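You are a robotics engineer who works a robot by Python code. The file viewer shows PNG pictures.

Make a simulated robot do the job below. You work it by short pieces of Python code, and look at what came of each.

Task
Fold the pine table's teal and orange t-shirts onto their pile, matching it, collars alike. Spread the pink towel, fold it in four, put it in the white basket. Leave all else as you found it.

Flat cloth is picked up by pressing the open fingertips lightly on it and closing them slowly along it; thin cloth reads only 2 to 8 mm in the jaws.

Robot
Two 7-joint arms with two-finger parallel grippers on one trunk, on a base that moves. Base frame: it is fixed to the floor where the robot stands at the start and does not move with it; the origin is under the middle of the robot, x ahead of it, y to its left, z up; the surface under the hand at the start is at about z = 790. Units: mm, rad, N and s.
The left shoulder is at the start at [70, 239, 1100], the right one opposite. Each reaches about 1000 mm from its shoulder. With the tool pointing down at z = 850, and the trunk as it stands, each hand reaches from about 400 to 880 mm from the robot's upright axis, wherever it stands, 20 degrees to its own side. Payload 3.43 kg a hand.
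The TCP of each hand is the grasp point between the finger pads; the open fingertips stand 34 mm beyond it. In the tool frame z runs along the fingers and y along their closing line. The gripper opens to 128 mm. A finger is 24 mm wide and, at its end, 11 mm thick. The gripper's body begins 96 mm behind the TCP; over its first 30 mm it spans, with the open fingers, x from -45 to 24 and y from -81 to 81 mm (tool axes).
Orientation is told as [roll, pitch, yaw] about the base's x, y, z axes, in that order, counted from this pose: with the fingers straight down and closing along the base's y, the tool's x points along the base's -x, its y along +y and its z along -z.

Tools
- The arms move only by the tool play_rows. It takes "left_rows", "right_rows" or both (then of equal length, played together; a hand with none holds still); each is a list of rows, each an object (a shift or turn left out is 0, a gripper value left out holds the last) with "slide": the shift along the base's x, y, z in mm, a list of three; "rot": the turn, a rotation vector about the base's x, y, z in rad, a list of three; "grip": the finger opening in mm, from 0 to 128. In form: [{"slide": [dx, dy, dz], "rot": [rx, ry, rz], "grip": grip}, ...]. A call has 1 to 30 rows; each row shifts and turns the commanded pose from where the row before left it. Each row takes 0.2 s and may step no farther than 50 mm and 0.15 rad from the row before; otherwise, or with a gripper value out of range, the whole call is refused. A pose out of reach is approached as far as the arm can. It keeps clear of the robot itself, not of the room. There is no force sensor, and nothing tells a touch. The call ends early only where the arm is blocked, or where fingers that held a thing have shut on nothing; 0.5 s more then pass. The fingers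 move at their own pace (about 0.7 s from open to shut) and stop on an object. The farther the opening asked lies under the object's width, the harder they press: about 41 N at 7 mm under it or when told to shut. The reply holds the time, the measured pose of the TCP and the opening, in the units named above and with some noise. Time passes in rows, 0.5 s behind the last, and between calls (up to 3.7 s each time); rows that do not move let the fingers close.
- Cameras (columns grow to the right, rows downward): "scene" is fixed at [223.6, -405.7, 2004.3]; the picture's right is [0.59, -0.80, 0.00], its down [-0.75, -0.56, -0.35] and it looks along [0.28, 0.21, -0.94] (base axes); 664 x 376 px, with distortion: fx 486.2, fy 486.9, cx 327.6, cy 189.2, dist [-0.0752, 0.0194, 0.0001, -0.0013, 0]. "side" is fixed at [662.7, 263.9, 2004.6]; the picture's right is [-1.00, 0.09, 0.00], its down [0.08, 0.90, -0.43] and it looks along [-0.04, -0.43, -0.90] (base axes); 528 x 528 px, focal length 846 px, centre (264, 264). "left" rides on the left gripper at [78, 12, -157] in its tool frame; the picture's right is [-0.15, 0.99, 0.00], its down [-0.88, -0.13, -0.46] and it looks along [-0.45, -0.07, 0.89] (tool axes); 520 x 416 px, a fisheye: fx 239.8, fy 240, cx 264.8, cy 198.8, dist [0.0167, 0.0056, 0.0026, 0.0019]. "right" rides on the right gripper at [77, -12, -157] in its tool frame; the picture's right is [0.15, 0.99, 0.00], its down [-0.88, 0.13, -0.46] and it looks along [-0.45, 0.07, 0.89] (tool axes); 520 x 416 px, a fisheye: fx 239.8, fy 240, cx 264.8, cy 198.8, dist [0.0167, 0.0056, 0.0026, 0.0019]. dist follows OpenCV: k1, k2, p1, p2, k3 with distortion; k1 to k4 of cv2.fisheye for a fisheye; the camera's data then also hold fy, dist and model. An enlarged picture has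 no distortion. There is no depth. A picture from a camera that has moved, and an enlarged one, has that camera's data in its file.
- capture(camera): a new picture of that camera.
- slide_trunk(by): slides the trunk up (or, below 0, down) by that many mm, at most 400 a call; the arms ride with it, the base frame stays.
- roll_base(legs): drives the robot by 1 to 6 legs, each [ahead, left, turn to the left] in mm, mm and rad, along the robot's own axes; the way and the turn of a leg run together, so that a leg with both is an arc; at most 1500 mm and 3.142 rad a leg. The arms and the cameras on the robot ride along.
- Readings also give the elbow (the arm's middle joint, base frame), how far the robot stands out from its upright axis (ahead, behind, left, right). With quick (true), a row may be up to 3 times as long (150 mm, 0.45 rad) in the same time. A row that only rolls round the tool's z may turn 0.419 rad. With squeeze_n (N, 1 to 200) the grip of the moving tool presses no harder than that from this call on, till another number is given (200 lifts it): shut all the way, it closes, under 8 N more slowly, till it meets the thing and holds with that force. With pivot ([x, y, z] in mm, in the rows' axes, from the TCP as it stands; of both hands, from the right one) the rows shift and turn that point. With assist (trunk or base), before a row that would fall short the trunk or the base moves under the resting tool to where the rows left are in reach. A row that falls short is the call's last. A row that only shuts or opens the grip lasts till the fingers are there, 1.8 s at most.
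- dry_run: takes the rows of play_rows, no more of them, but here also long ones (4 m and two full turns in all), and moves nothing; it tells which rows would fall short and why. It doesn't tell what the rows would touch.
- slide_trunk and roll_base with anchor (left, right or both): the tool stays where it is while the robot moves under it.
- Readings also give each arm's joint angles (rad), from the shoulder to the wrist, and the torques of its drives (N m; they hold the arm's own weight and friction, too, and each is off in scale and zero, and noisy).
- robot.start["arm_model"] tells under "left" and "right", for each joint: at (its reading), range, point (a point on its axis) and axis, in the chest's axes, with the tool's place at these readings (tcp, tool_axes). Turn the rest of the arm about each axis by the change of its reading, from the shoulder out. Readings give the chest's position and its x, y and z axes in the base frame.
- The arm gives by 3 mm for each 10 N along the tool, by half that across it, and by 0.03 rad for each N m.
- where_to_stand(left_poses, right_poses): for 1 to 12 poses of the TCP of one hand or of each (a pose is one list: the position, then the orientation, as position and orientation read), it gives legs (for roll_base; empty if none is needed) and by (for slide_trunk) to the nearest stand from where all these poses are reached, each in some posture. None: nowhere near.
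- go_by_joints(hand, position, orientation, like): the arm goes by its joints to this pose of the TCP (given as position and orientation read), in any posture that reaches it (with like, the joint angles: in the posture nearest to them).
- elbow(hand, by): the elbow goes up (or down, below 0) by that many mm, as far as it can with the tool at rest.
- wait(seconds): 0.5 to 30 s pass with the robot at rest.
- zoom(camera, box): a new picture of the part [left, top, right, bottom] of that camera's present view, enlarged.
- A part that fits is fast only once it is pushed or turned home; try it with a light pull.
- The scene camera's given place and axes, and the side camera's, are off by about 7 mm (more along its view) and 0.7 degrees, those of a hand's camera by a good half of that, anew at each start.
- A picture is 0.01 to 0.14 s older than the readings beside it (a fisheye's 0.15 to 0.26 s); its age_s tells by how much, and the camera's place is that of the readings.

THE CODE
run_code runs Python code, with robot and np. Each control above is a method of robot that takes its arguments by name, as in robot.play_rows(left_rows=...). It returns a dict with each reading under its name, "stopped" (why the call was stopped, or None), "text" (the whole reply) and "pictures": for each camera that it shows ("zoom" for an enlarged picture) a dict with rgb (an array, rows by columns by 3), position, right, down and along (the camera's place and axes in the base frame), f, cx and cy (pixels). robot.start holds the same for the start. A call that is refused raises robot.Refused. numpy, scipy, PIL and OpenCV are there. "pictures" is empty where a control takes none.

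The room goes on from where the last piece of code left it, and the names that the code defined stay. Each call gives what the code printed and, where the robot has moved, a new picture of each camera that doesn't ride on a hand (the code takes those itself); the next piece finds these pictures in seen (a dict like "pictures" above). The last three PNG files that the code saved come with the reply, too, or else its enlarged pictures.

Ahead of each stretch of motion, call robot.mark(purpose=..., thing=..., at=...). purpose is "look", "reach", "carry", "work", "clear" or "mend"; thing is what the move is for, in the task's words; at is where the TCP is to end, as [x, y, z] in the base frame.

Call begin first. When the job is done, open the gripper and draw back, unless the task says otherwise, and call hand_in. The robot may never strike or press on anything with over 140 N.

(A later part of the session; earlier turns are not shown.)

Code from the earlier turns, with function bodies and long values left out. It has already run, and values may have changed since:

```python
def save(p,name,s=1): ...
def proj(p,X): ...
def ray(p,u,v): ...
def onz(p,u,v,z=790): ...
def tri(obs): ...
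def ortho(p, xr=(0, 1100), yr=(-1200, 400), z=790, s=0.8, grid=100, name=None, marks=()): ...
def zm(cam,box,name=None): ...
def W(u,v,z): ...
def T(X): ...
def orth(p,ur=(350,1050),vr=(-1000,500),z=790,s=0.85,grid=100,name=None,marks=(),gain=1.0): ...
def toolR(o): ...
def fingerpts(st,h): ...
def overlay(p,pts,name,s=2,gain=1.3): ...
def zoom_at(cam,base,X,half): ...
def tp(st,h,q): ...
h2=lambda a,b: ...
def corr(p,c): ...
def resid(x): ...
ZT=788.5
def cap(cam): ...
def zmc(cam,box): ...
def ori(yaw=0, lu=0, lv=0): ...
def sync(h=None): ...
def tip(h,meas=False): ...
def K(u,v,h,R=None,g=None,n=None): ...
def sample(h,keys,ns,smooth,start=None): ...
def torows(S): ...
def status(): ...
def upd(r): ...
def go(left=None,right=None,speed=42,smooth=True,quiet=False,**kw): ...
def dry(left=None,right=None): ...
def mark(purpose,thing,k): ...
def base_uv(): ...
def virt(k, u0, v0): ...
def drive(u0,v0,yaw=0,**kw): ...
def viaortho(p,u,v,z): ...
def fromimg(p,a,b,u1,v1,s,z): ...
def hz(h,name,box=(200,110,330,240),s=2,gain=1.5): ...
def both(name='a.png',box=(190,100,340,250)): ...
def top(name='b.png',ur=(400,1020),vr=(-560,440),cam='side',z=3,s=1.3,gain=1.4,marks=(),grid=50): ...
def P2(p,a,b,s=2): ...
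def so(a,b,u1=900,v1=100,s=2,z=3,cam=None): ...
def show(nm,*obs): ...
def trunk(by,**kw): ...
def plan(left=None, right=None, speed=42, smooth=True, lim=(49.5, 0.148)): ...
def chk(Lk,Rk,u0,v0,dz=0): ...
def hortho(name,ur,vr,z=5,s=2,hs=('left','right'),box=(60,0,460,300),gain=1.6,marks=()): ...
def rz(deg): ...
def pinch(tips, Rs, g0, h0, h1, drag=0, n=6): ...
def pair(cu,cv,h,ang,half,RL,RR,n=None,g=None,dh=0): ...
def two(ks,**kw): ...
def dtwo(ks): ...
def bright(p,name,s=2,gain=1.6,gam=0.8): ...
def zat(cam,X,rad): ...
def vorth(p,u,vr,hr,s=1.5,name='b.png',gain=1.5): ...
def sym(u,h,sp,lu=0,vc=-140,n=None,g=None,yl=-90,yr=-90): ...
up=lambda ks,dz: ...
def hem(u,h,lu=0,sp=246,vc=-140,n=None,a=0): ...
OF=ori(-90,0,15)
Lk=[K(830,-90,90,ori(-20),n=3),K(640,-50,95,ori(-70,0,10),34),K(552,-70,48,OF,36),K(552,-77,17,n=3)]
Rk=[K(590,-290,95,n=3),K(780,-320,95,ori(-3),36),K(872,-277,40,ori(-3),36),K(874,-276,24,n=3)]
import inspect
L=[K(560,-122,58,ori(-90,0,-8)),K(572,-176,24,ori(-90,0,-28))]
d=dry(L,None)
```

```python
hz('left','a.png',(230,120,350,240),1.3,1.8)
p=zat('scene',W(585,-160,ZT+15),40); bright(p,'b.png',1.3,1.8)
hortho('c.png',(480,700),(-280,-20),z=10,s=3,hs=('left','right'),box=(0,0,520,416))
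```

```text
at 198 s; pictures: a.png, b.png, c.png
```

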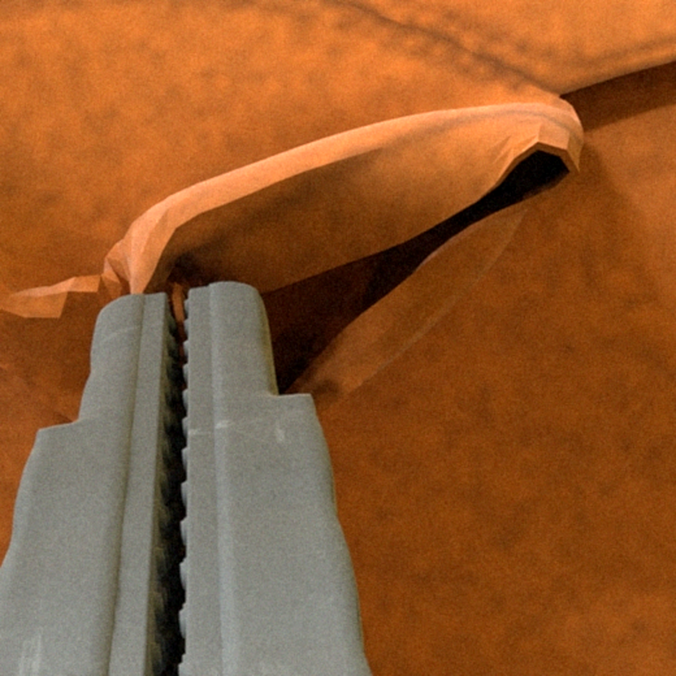

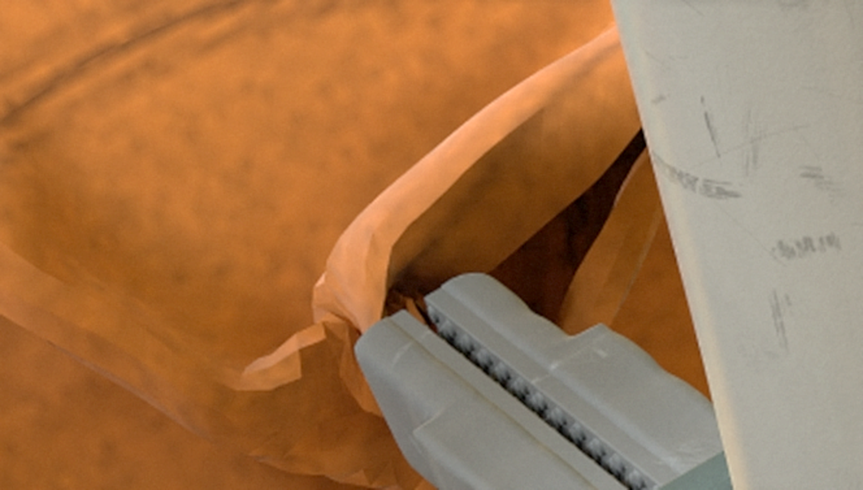

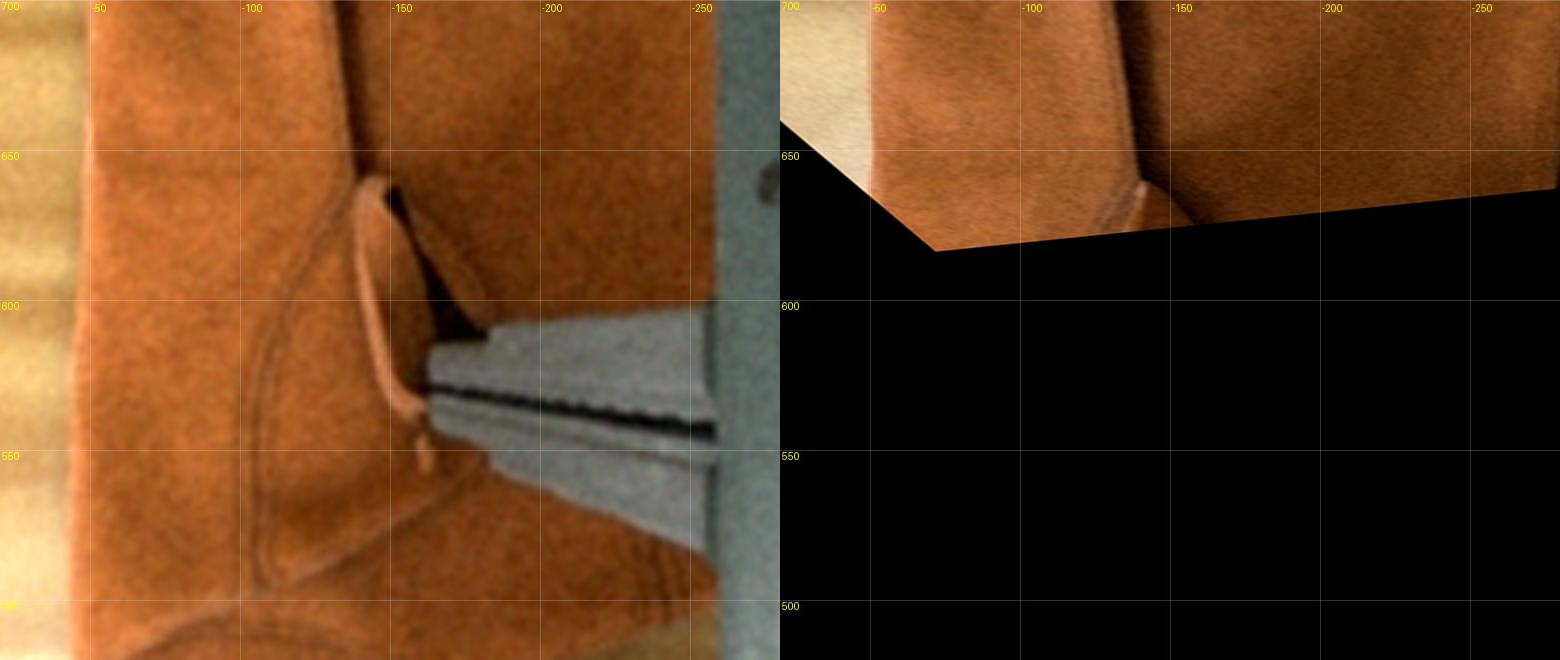

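```python
mark('work','orange t-shirt',(572,-150,20))
go([K(572,-150,20,ori(-90,0,-24),n=3)],None)
top('t2.png',(430,920),(-360,10),cam='scene',s=1.8)
hz('left','a.png',(160,60,380,280),1.2)
hortho('c.png',(440,920),(-280,10),z=8,s=1.8,hs=('left','right'),box=(0,0,520,416))
```

```text
rows 3 t 199.9
left tip [ 572.9 -150.2   19.9] cmd [ 572. -150.   20.] rot err 0.2 grip 2.2 q [ 1.45 -0.02 -1.91  1.76  1.49 -1.67  0.26] tau [23.6 -0.3  8.5  0.2 -0.5  0.2  0.3]
right tip [ 874.1 -277.6   23.1] cmd [ 874. -276.   24.] rot err 0.1 grip 35.6 q [ 1.45  0.3  -1.76  1.06 -1.57  1.31 -2.32] tau [28.2  0.   7.  -1.2  0.  -0.  -0. ]
at 200 s; pictures: scene, side, t2.png, a.png, c.png
```

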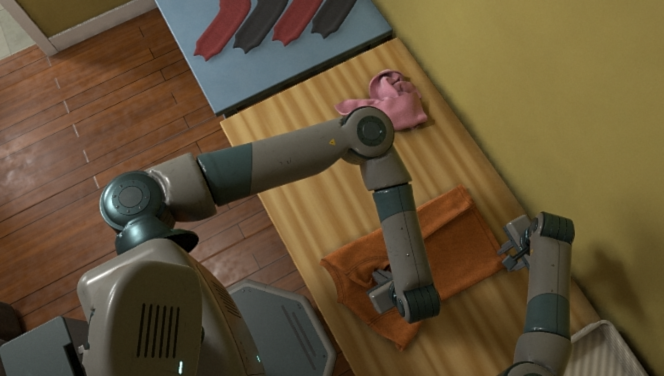

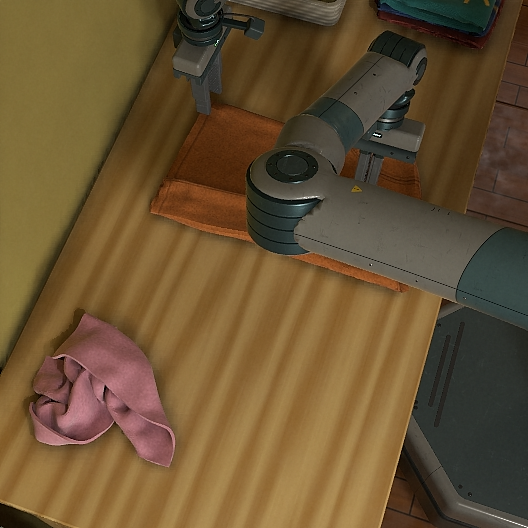

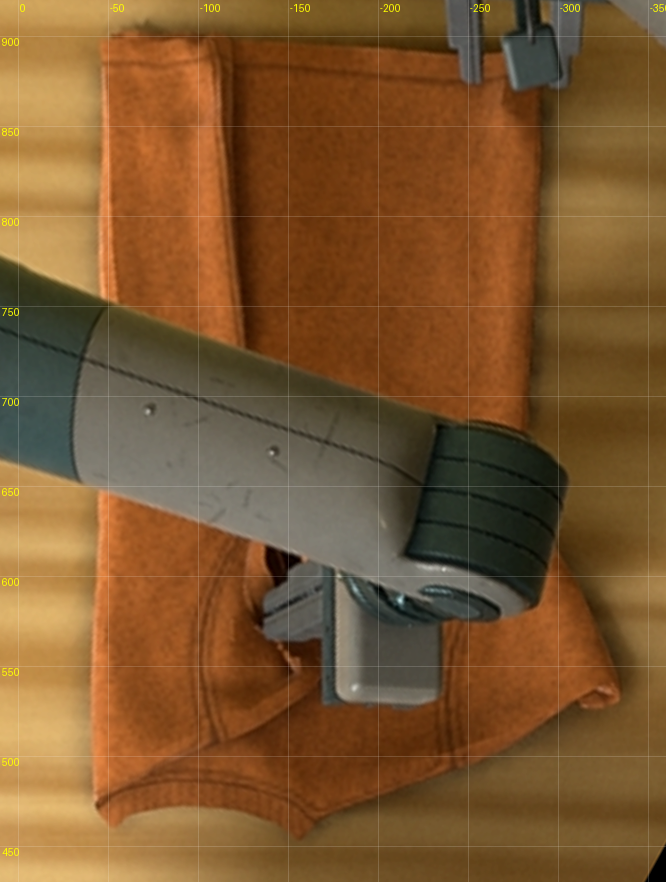

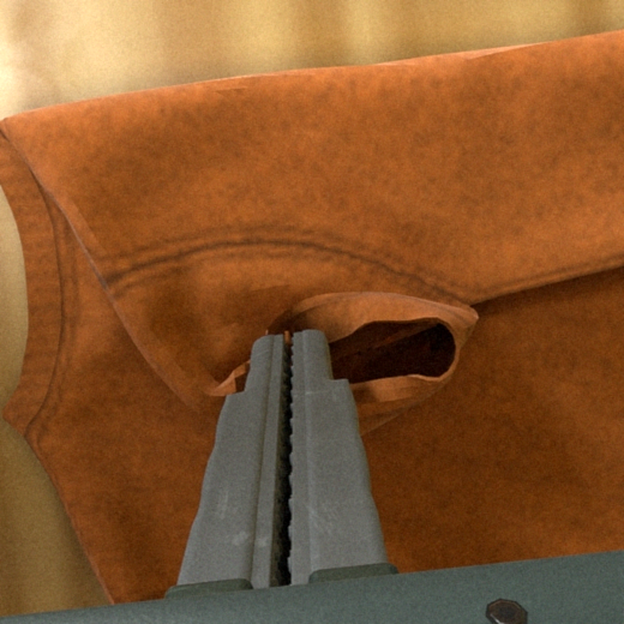

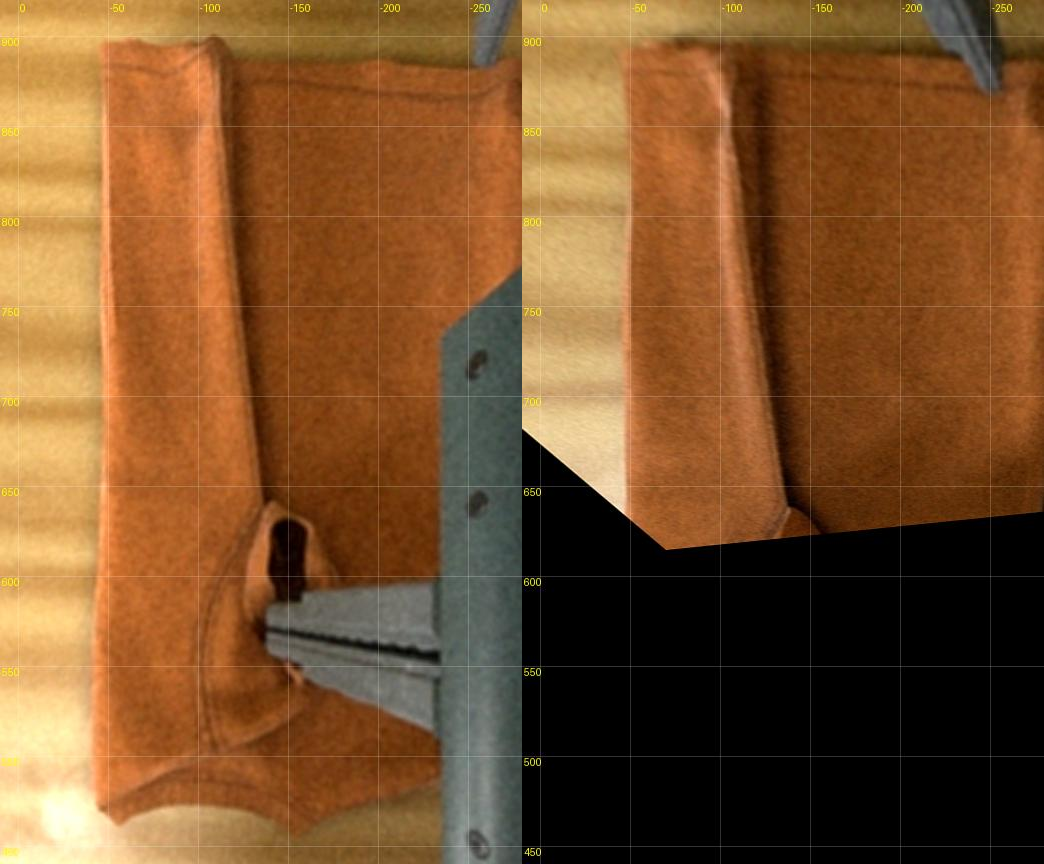

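```python
mark('mend','orange t-shirt',(572,-72,84))
L=[K(572,-122,58,ori(-90,0,-16)),K(572,-72,84,ori(-90,0,-10))]
go(L,None)
top('t2.png',(430,920),(-360,40),cam='scene',s=1.8)
top('t1.png',(430,920),(-360,40),cam='side',s=1.8)
hortho('c.png',(440,920),(-280,40),z=8,s=1.8,hs=('left','right'),box=(0,0,520,416))
```

```text
rows 4 t 201.4
left tip [572.8 -71.8  83.5] cmd [572. -72.  84.] rot err 0.1 grip 2.2 q [ 1.54  0.34 -1.79  2.12  1.46 -1.56  0.23] tau [23.   1.2  8.7  0.2 -0.4  0.4  0.1]
right tip [ 874.1 -277.2   23.2] cmd [ 874. -276.   24.] rot err 0.1 grip 35.6 q [ 1.45  0.3  -1.76  1.06 -1.57  1.31 -2.32] tau [28.1 -0.2  7.  -1.3  0.  -0.  -0.1]
at 201 s; pictures: scene, side, t2.png, t1.png, c.png
```

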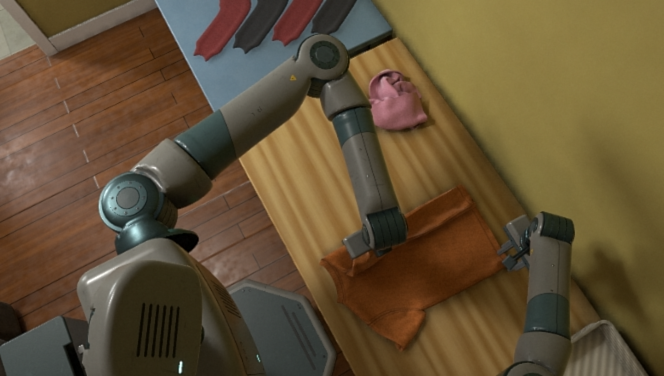

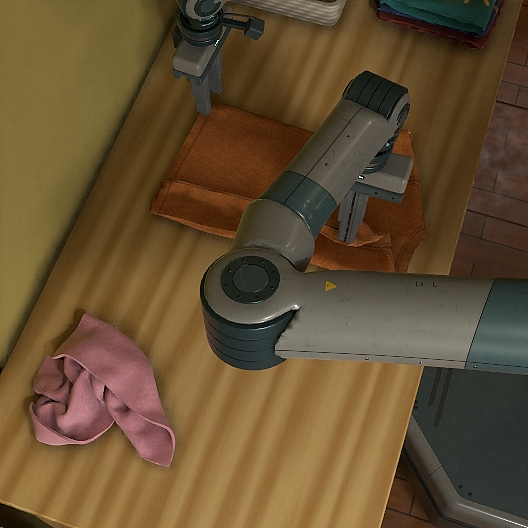

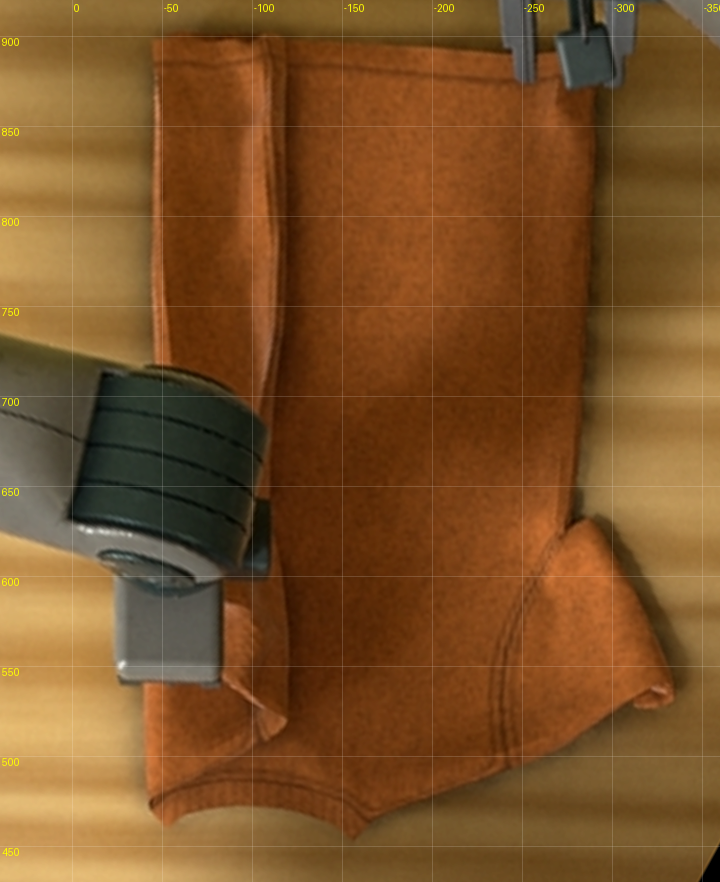

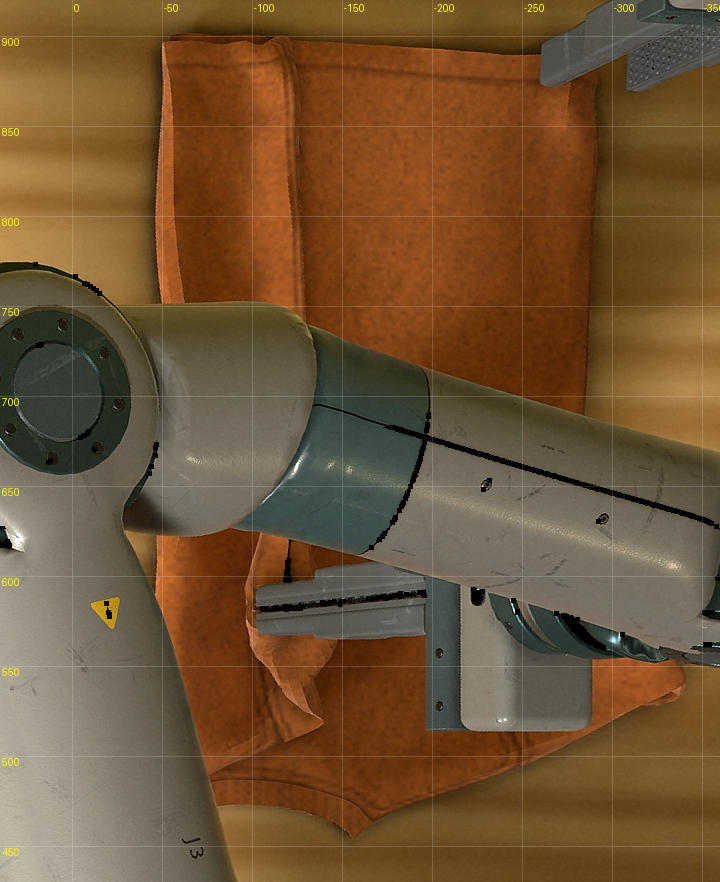

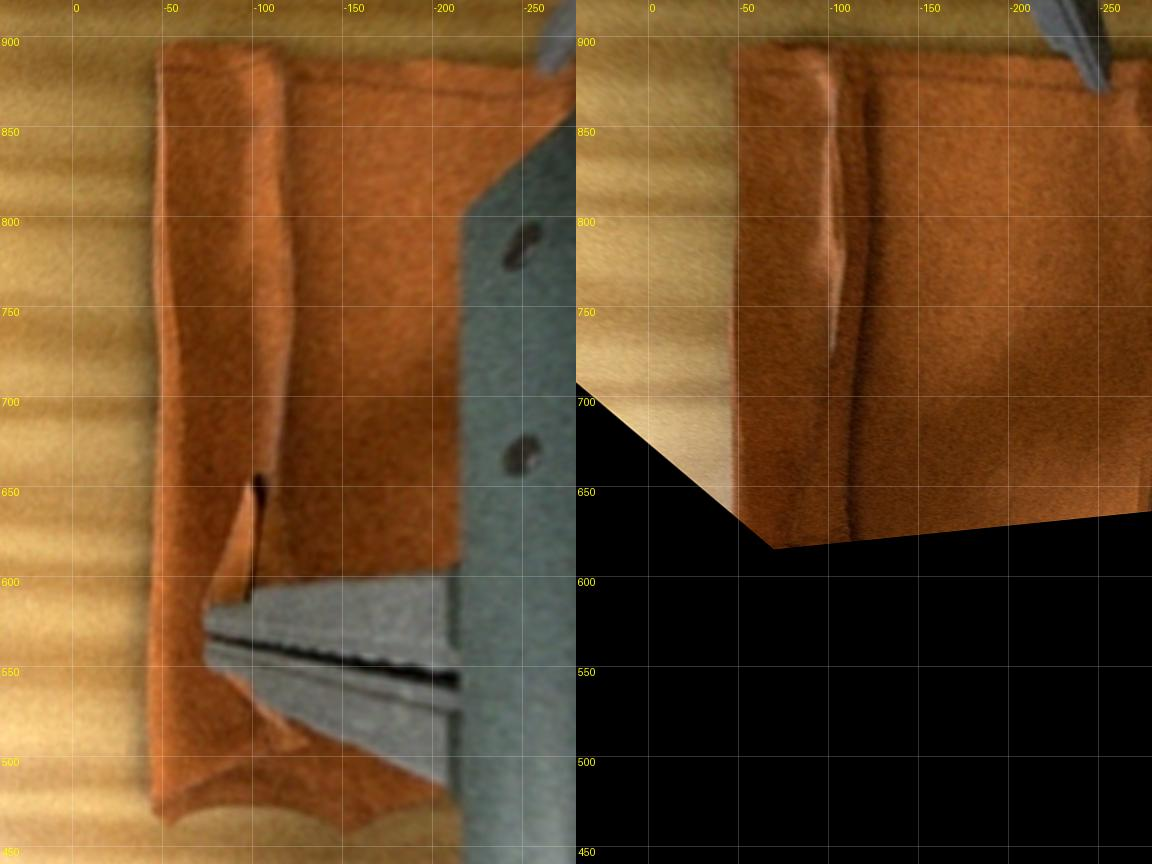

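```python
mark('mend','orange t-shirt',(572,18,106))
L=[K(572,-28,104,ori(-90,0,-10)),K(572,18,106,ori(-90,0,-10))]
go(L,None)
top('t2.png',(430,920),(-360,60),cam='scene',s=1.8)
top('t1.png',(430,920),(-360,60),cam='side',s=1.8)
hortho('c.png',(440,920),(-280,60),z=8,s=1.8,hs=('left','right'),box=(0,0,520,416))
```

```text
rows 4 t 203.6
left tip [573.5  18.3 105.8] cmd [572.  18. 106.] rot err 0.1 grip 2.2 q [ 1.58  0.57 -1.79  2.25  1.46 -1.57  0.12] tau [21.2  1.4  8.7 -0.4 -0.4  0.4  0.3]
right tip [ 873.7 -277.    23.2] cmd [ 874. -276.   24.] rot err 0.2 grip 35.6 q [ 1.45  0.31 -1.76  1.06 -1.57  1.31 -2.32] tau [28.2  0.4  7.  -1.1  0.   0.  -0. ]
at 204 s; pictures: scene, side, t2.png, t1.png, c.png
```

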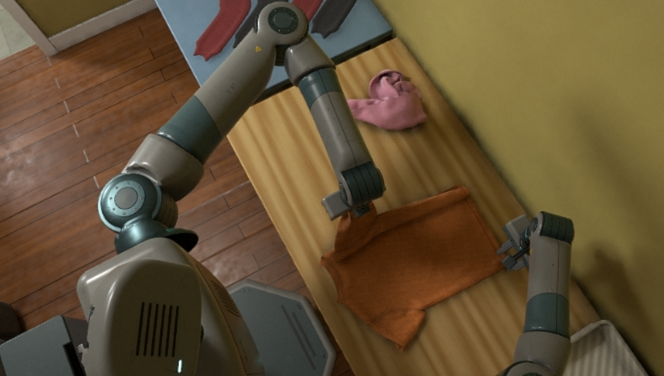

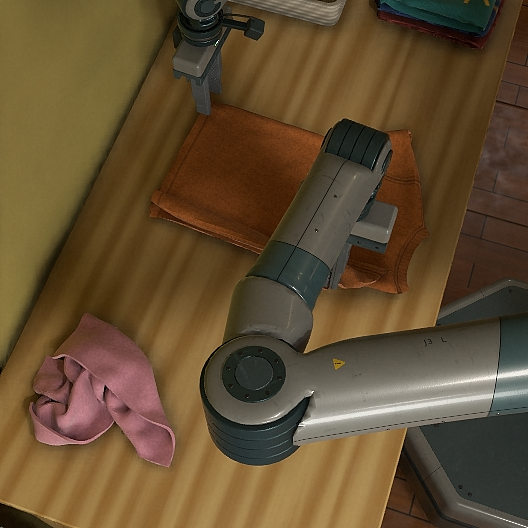

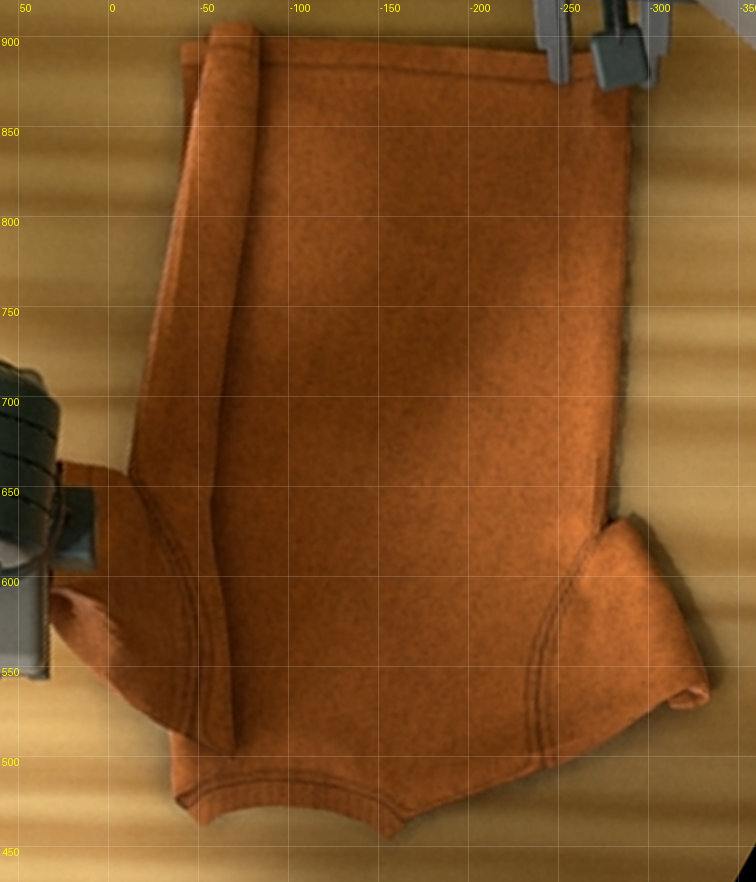

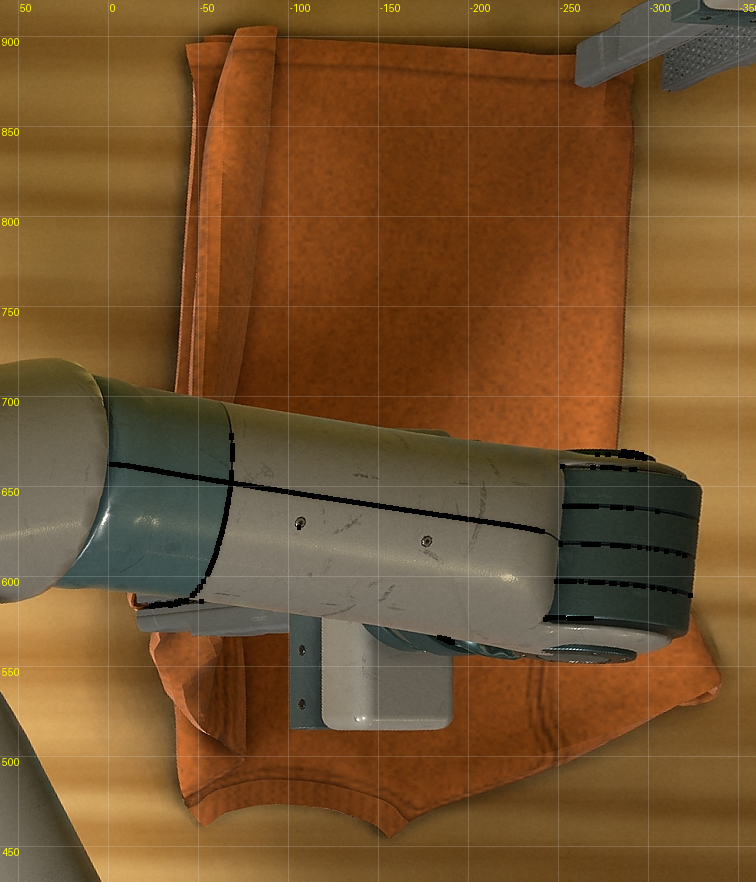

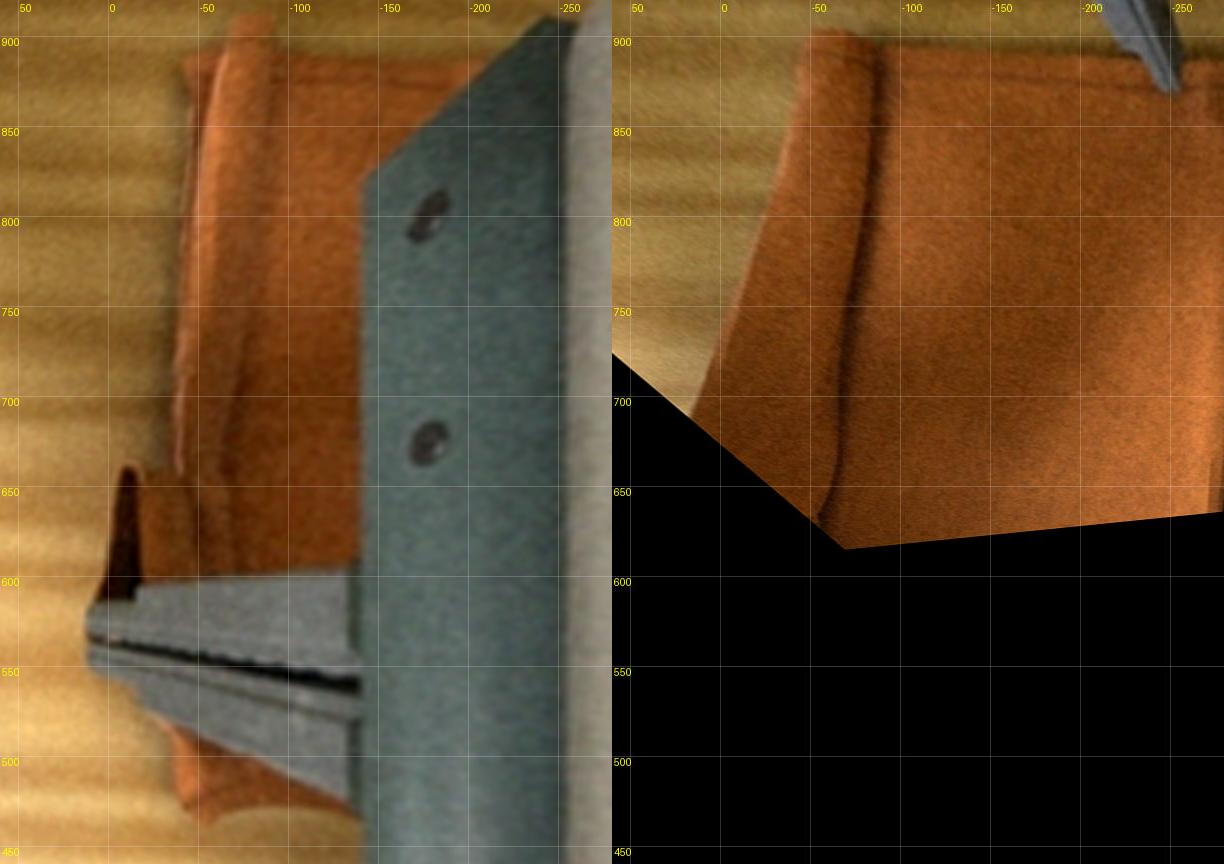

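```python
mark('work','orange t-shirt',(572,-154,24))
L=[K(572,-35,116,ori(-90,0,-12)),K(572,-95,100,ori(-90,0,-18)),K(572,-138,60,ori(-90,0,-26)),K(572,-154,24,ori(-90,0,-30))]
d=dry(L,None); assert d['text'].startswith('every')
go(L,None)
top('t2.png',(430,920),(-360,60),cam='scene',s=1.8)
top('t1.png',(430,920),(-360,60),cam='side',s=1.8)
hortho('c.png',(440,920),(-280,60),z=8,s=1.8,hs=('left','right'),box=(0,0,520,416))
```

```text
every row is in reach
rows 7 t 205.7
left tip [ 572.9 -154.4   24. ] cmd [ 572. -154.   24.] rot err 0.1 grip 2.2 q [ 1.44 -0.1  -1.92  1.68  1.52 -1.76  0.24] tau [22.2 -1.4  8.8 -0.6 -0.6  0.2  0.1]
right tip [ 873.7 -277.5   23.3] cmd [ 874. -276.   24.] rot err 0.1 grip 35.6 q [ 1.45  0.31 -1.76  1.07 -1.57  1.31 -2.32] tau [27.9 -0.1  7.2 -1.4  0.1 -0.  -0.1]
at 206 s; pictures: scene, side, t2.png, t1.png, c.png
```

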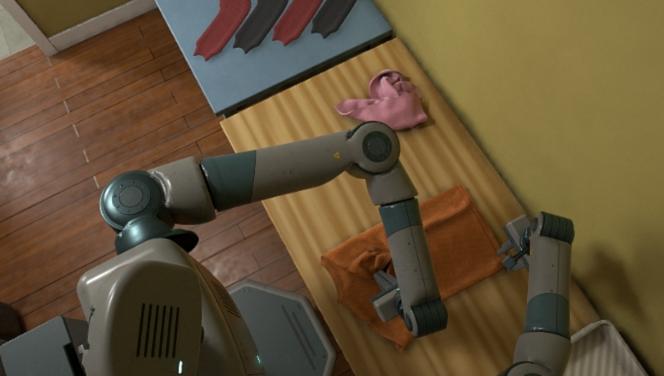

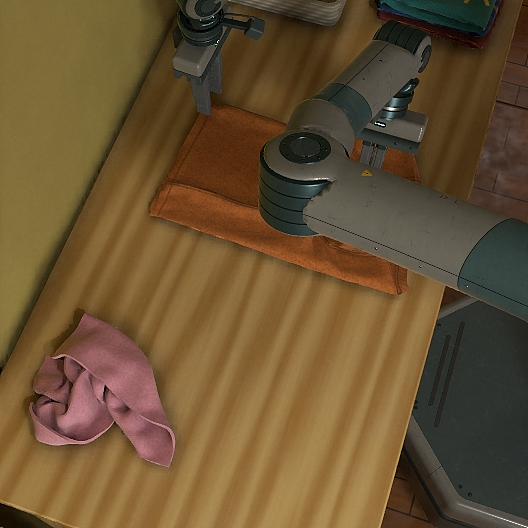

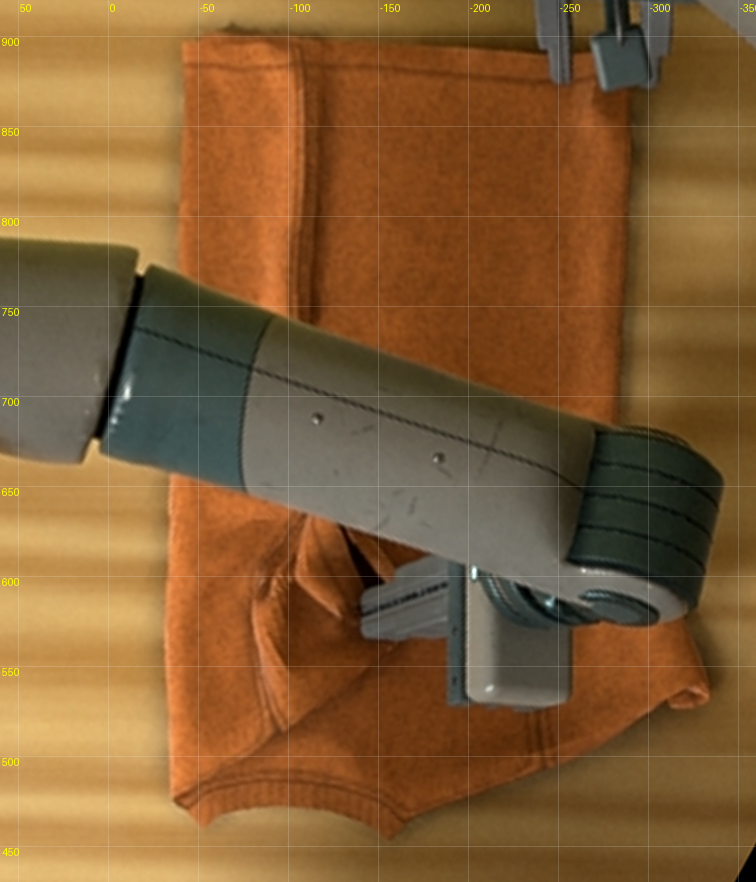

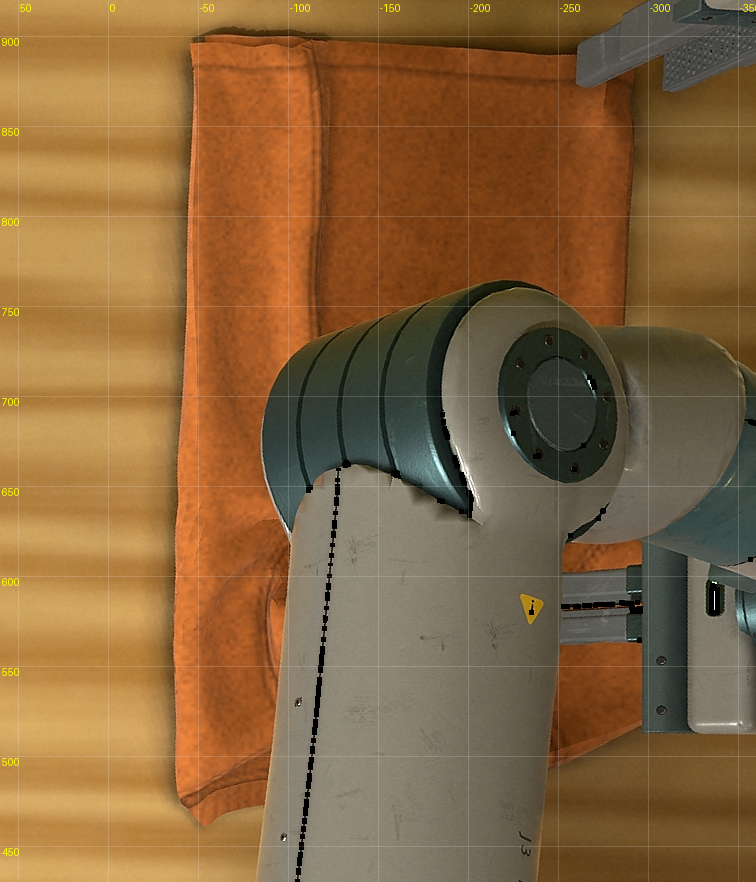

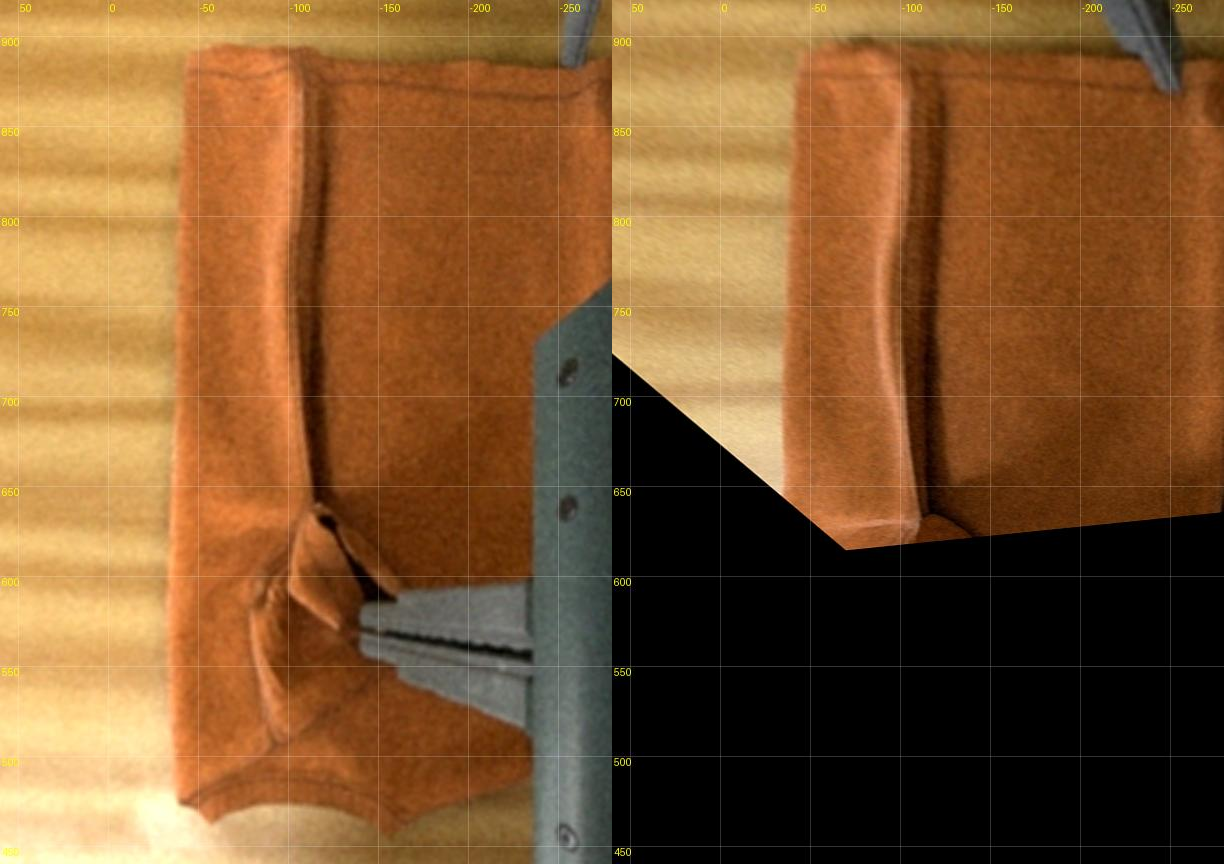

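```python
mark('clear','orange t-shirt',(572,-200,24))
L=[K(572,-161,22,ori(-90,0,-30),None,n=1),K(572,-162,22,None,20,n=2),K(572,-164,21,None,20,n=1),K(570,-200,22,ori(-90,0,-14),20,n=3)]
L2=[K(566,-250,50,ori(-45,0,-4),30),K(556,-315,30,ori(0,0,0),36)]
d=dry(L+L2,None); assert d['text'].startswith('every')
go(L,None,smooth=False,quiet=True)
mark('reach','orange t-shirt',(556,-315,30))
go(L2,None)
top('t2.png',(430,920),(-380,20),cam='scene',s=1.8)
top('t1.png',(430,920),(-380,20),cam='side',s=1.8)
both('a.png',(160,70,370,280))
```

```text
every row is in reach
rows 13 t 211.1
left tip [ 557.2 -316.    29.4] cmd [ 556. -315.   30.] rot err 0.3 grip 35.3 q [ 1.37 -0.12 -1.72  1.69  1.35 -1.48  1.84] tau [22.1 -1.5  9.4  0.8 -0.6  0.8  0.2]
right tip [ 873.7 -277.9   23.1] cmd [ 874. -276.   24.] rot err 0.1 grip 35.6 q [ 1.46  0.31 -1.76  1.07 -1.56  1.32 -2.32] tau [28.1  0.6  7.1 -1.   0.   0.  -0. ]
at 211 s; pictures: scene, side, t2.png, t1.png, a.png
```

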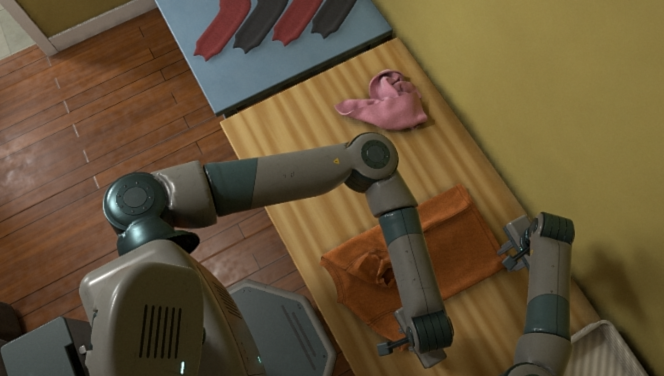

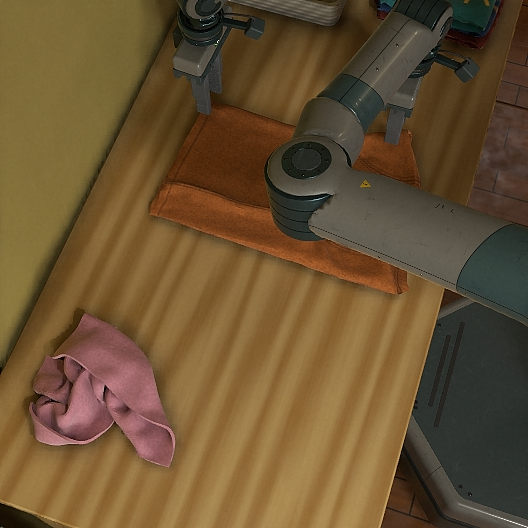

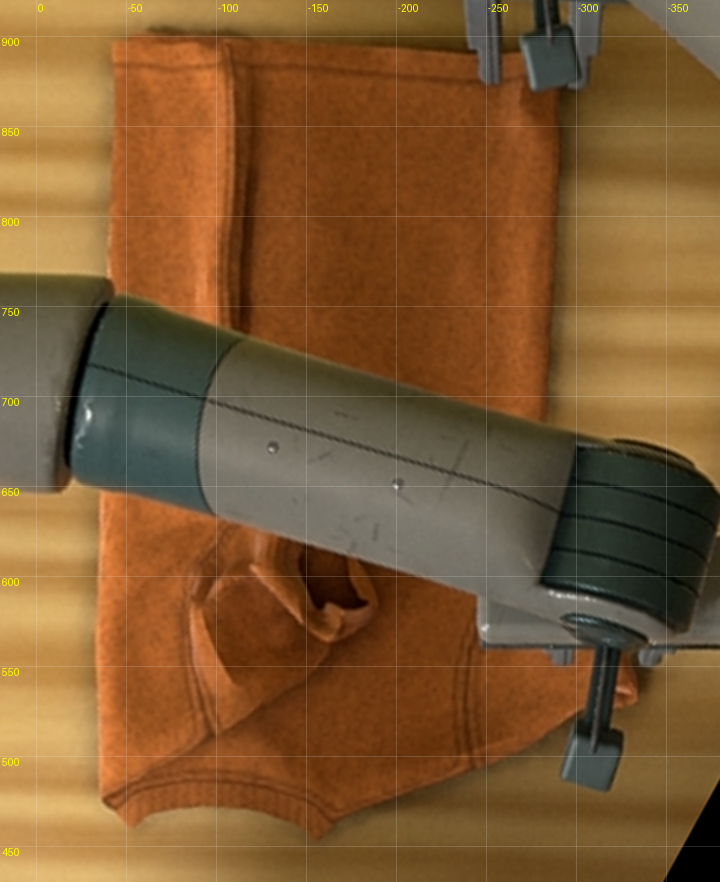

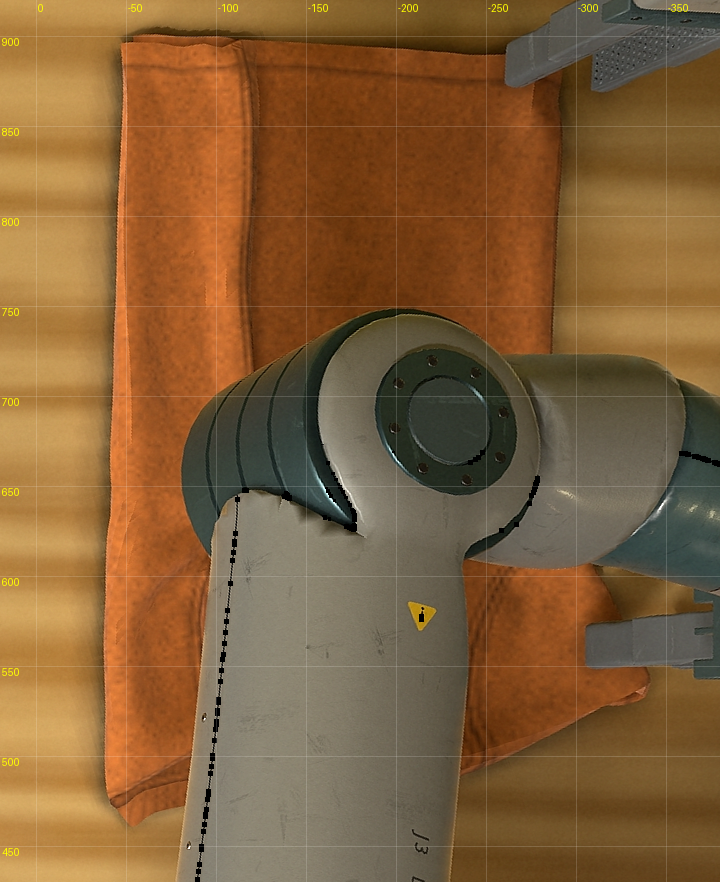

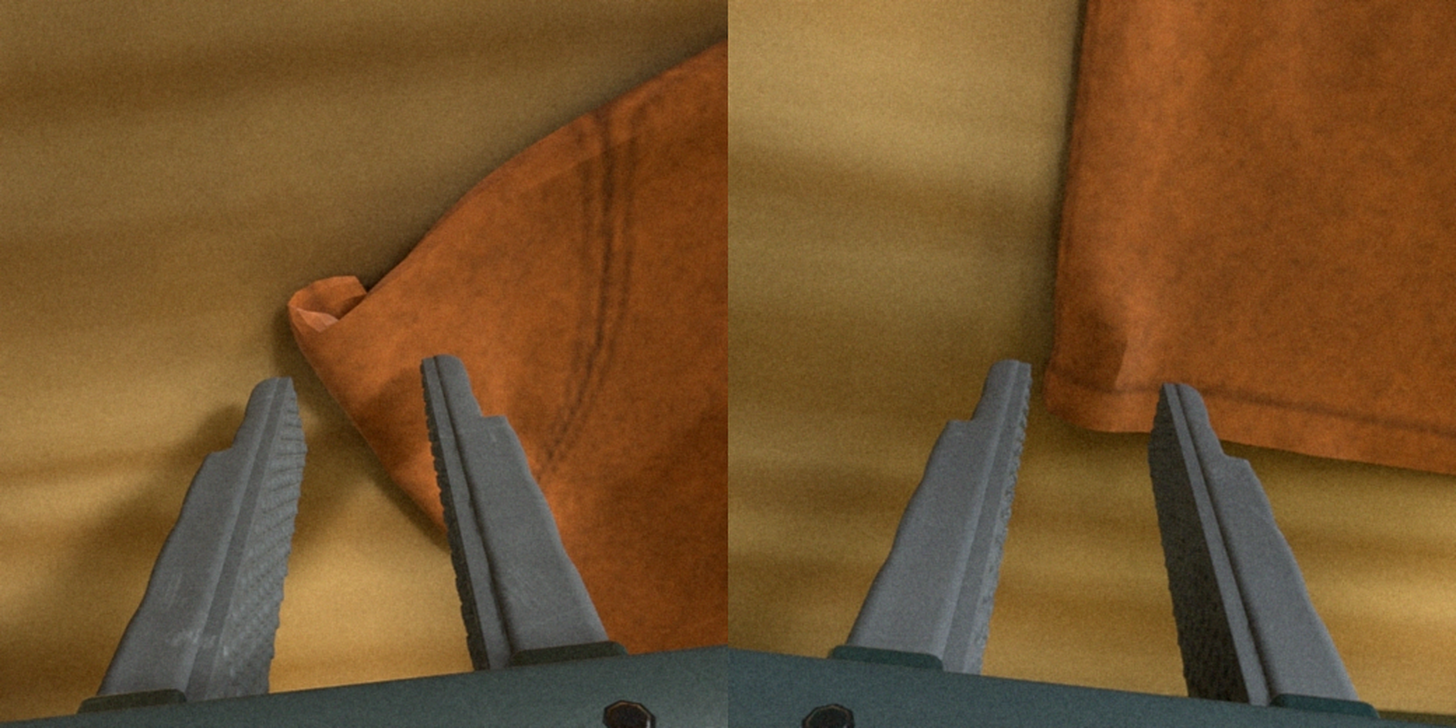

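```python
X=W(590,-150,ZT+15)
pa=zat('scene',X,45); bright(pa,'a.png',1.2,1.8)
pb=zat('left',X,70); bright(pb,'b.png',1.2,1.8)
pc=cap('right'); bright(pc,'c.png',2,1.6)
print(pa['rgb'].shape,pb['rgb'].shape)
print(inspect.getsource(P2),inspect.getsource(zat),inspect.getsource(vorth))
```

```text
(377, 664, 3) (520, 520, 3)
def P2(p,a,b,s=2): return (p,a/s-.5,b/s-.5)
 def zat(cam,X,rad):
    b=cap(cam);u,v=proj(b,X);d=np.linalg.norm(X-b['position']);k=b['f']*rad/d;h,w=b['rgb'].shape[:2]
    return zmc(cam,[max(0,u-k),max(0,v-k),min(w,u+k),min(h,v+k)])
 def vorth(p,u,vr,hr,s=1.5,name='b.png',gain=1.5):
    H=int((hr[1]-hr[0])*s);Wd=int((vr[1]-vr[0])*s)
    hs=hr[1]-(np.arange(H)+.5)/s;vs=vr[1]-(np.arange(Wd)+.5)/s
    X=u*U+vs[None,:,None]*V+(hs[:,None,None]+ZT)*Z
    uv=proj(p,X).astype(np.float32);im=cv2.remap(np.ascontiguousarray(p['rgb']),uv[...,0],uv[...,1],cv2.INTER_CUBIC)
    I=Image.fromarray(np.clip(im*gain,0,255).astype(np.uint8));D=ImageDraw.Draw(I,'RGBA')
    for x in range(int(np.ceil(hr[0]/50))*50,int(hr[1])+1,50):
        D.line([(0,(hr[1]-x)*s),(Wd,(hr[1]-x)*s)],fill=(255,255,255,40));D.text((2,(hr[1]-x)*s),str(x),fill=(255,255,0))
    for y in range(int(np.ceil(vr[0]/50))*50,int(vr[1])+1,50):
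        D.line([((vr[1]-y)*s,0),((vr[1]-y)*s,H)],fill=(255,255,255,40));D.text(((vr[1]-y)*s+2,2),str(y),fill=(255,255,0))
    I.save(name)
at 211 s; pictures: a.png, b.png, c.png
```

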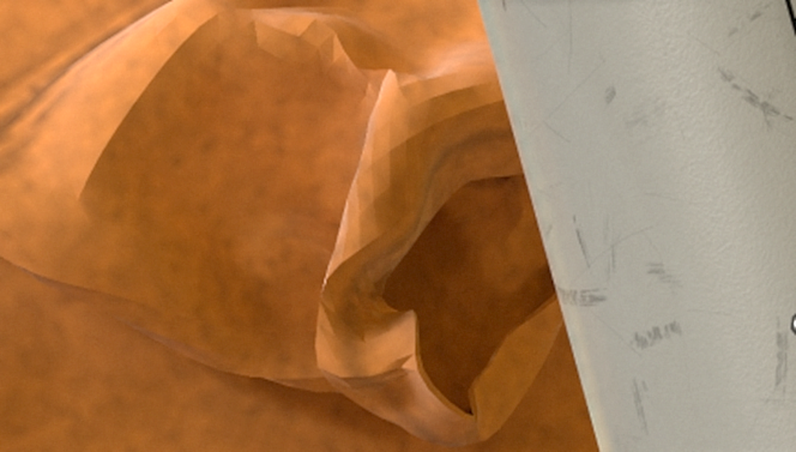

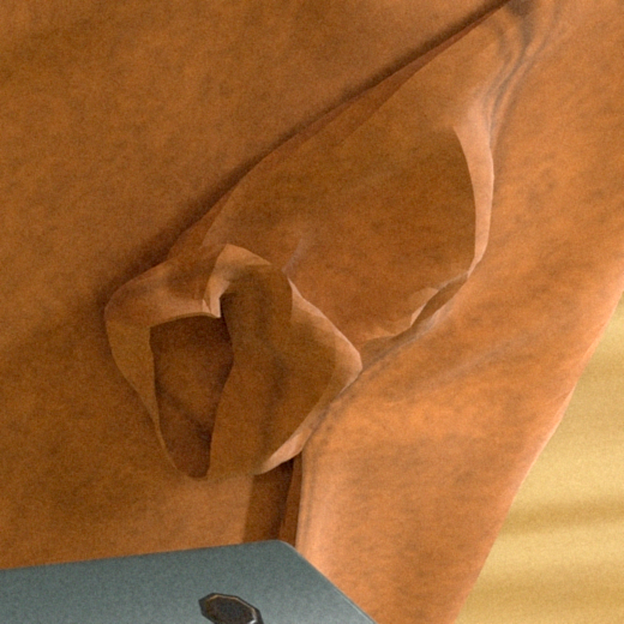

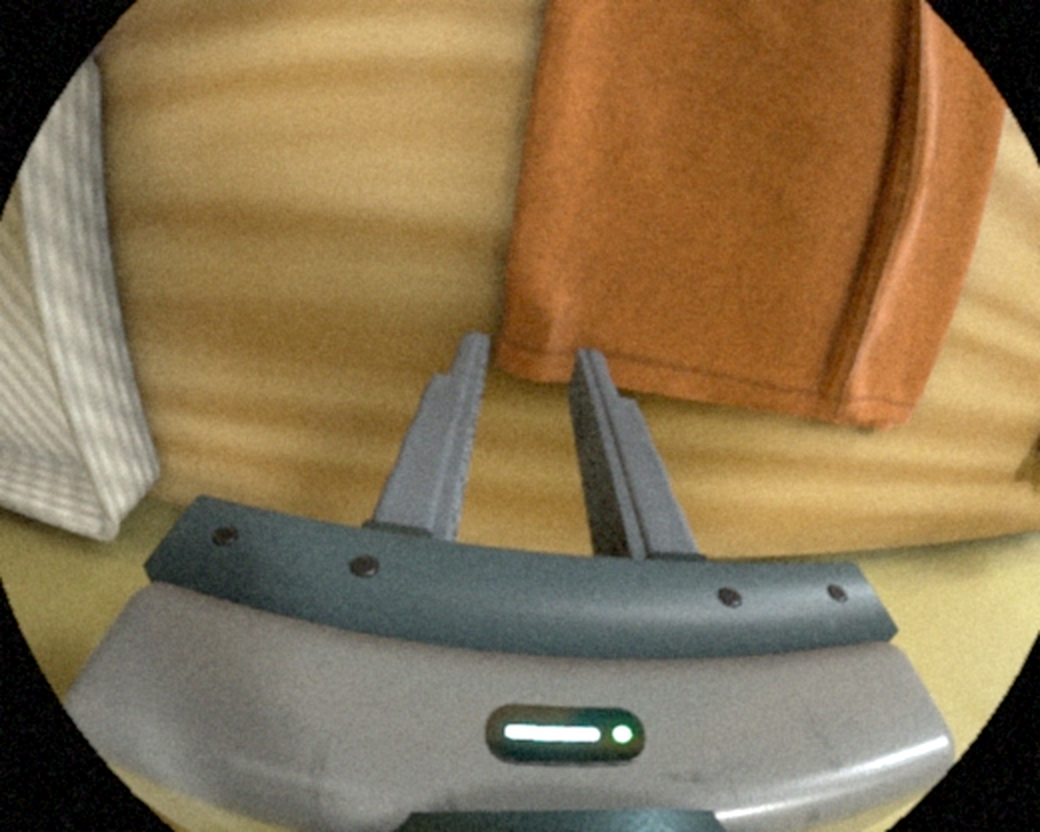

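```python
show('peak',P2(pa,389,70,1.2),P2(pb,360,368,1.2))
show('cuff notch',P2(pa,416,313,1.2),P2(pb,220,318,1.2))
show('cuff outer',P2(pa,471,412,1.2),P2(pb,150,328,1.2))
show('ridge corner',P2(pa,320,355,1.2),P2(pb,226,245,1.2))
show('seam ridge start',P2(pa,80,198,1.2),P2(pb,454,127,1.2))
show('seam ridge end',P2(pa,222,12,1.2),P2(pb,474,268,1.2))
```

```text
peak [ 601.8 -122.2   26.5] [array([ 2.2, -0.4]), array([ 0.9, -1.3])]
cuff notch [ 581.7 -164.4   23.4] [array([-1.9, -0.2]), array([-0.8,  1.1])]
cuff outer [ 580.6 -185.8   26.1] [array([-2.2, -0.4]), array([-1. ,  1.2])]
ridge corner [ 562.4 -161.7   16.2] [array([-2.5,  0.1]), array([-0.9,  1.6])]
seam ridge start [ 536.  -113.8   22.4] [array([-3.2,  0.9]), array([-1.1,  2.6])]
seam ridge end [578.1 -95.1  21.9] [array([-6.4,  0.9]), array([-2.6,  4.3])]
at 211 s; pictures: none, as the robot has not moved
```

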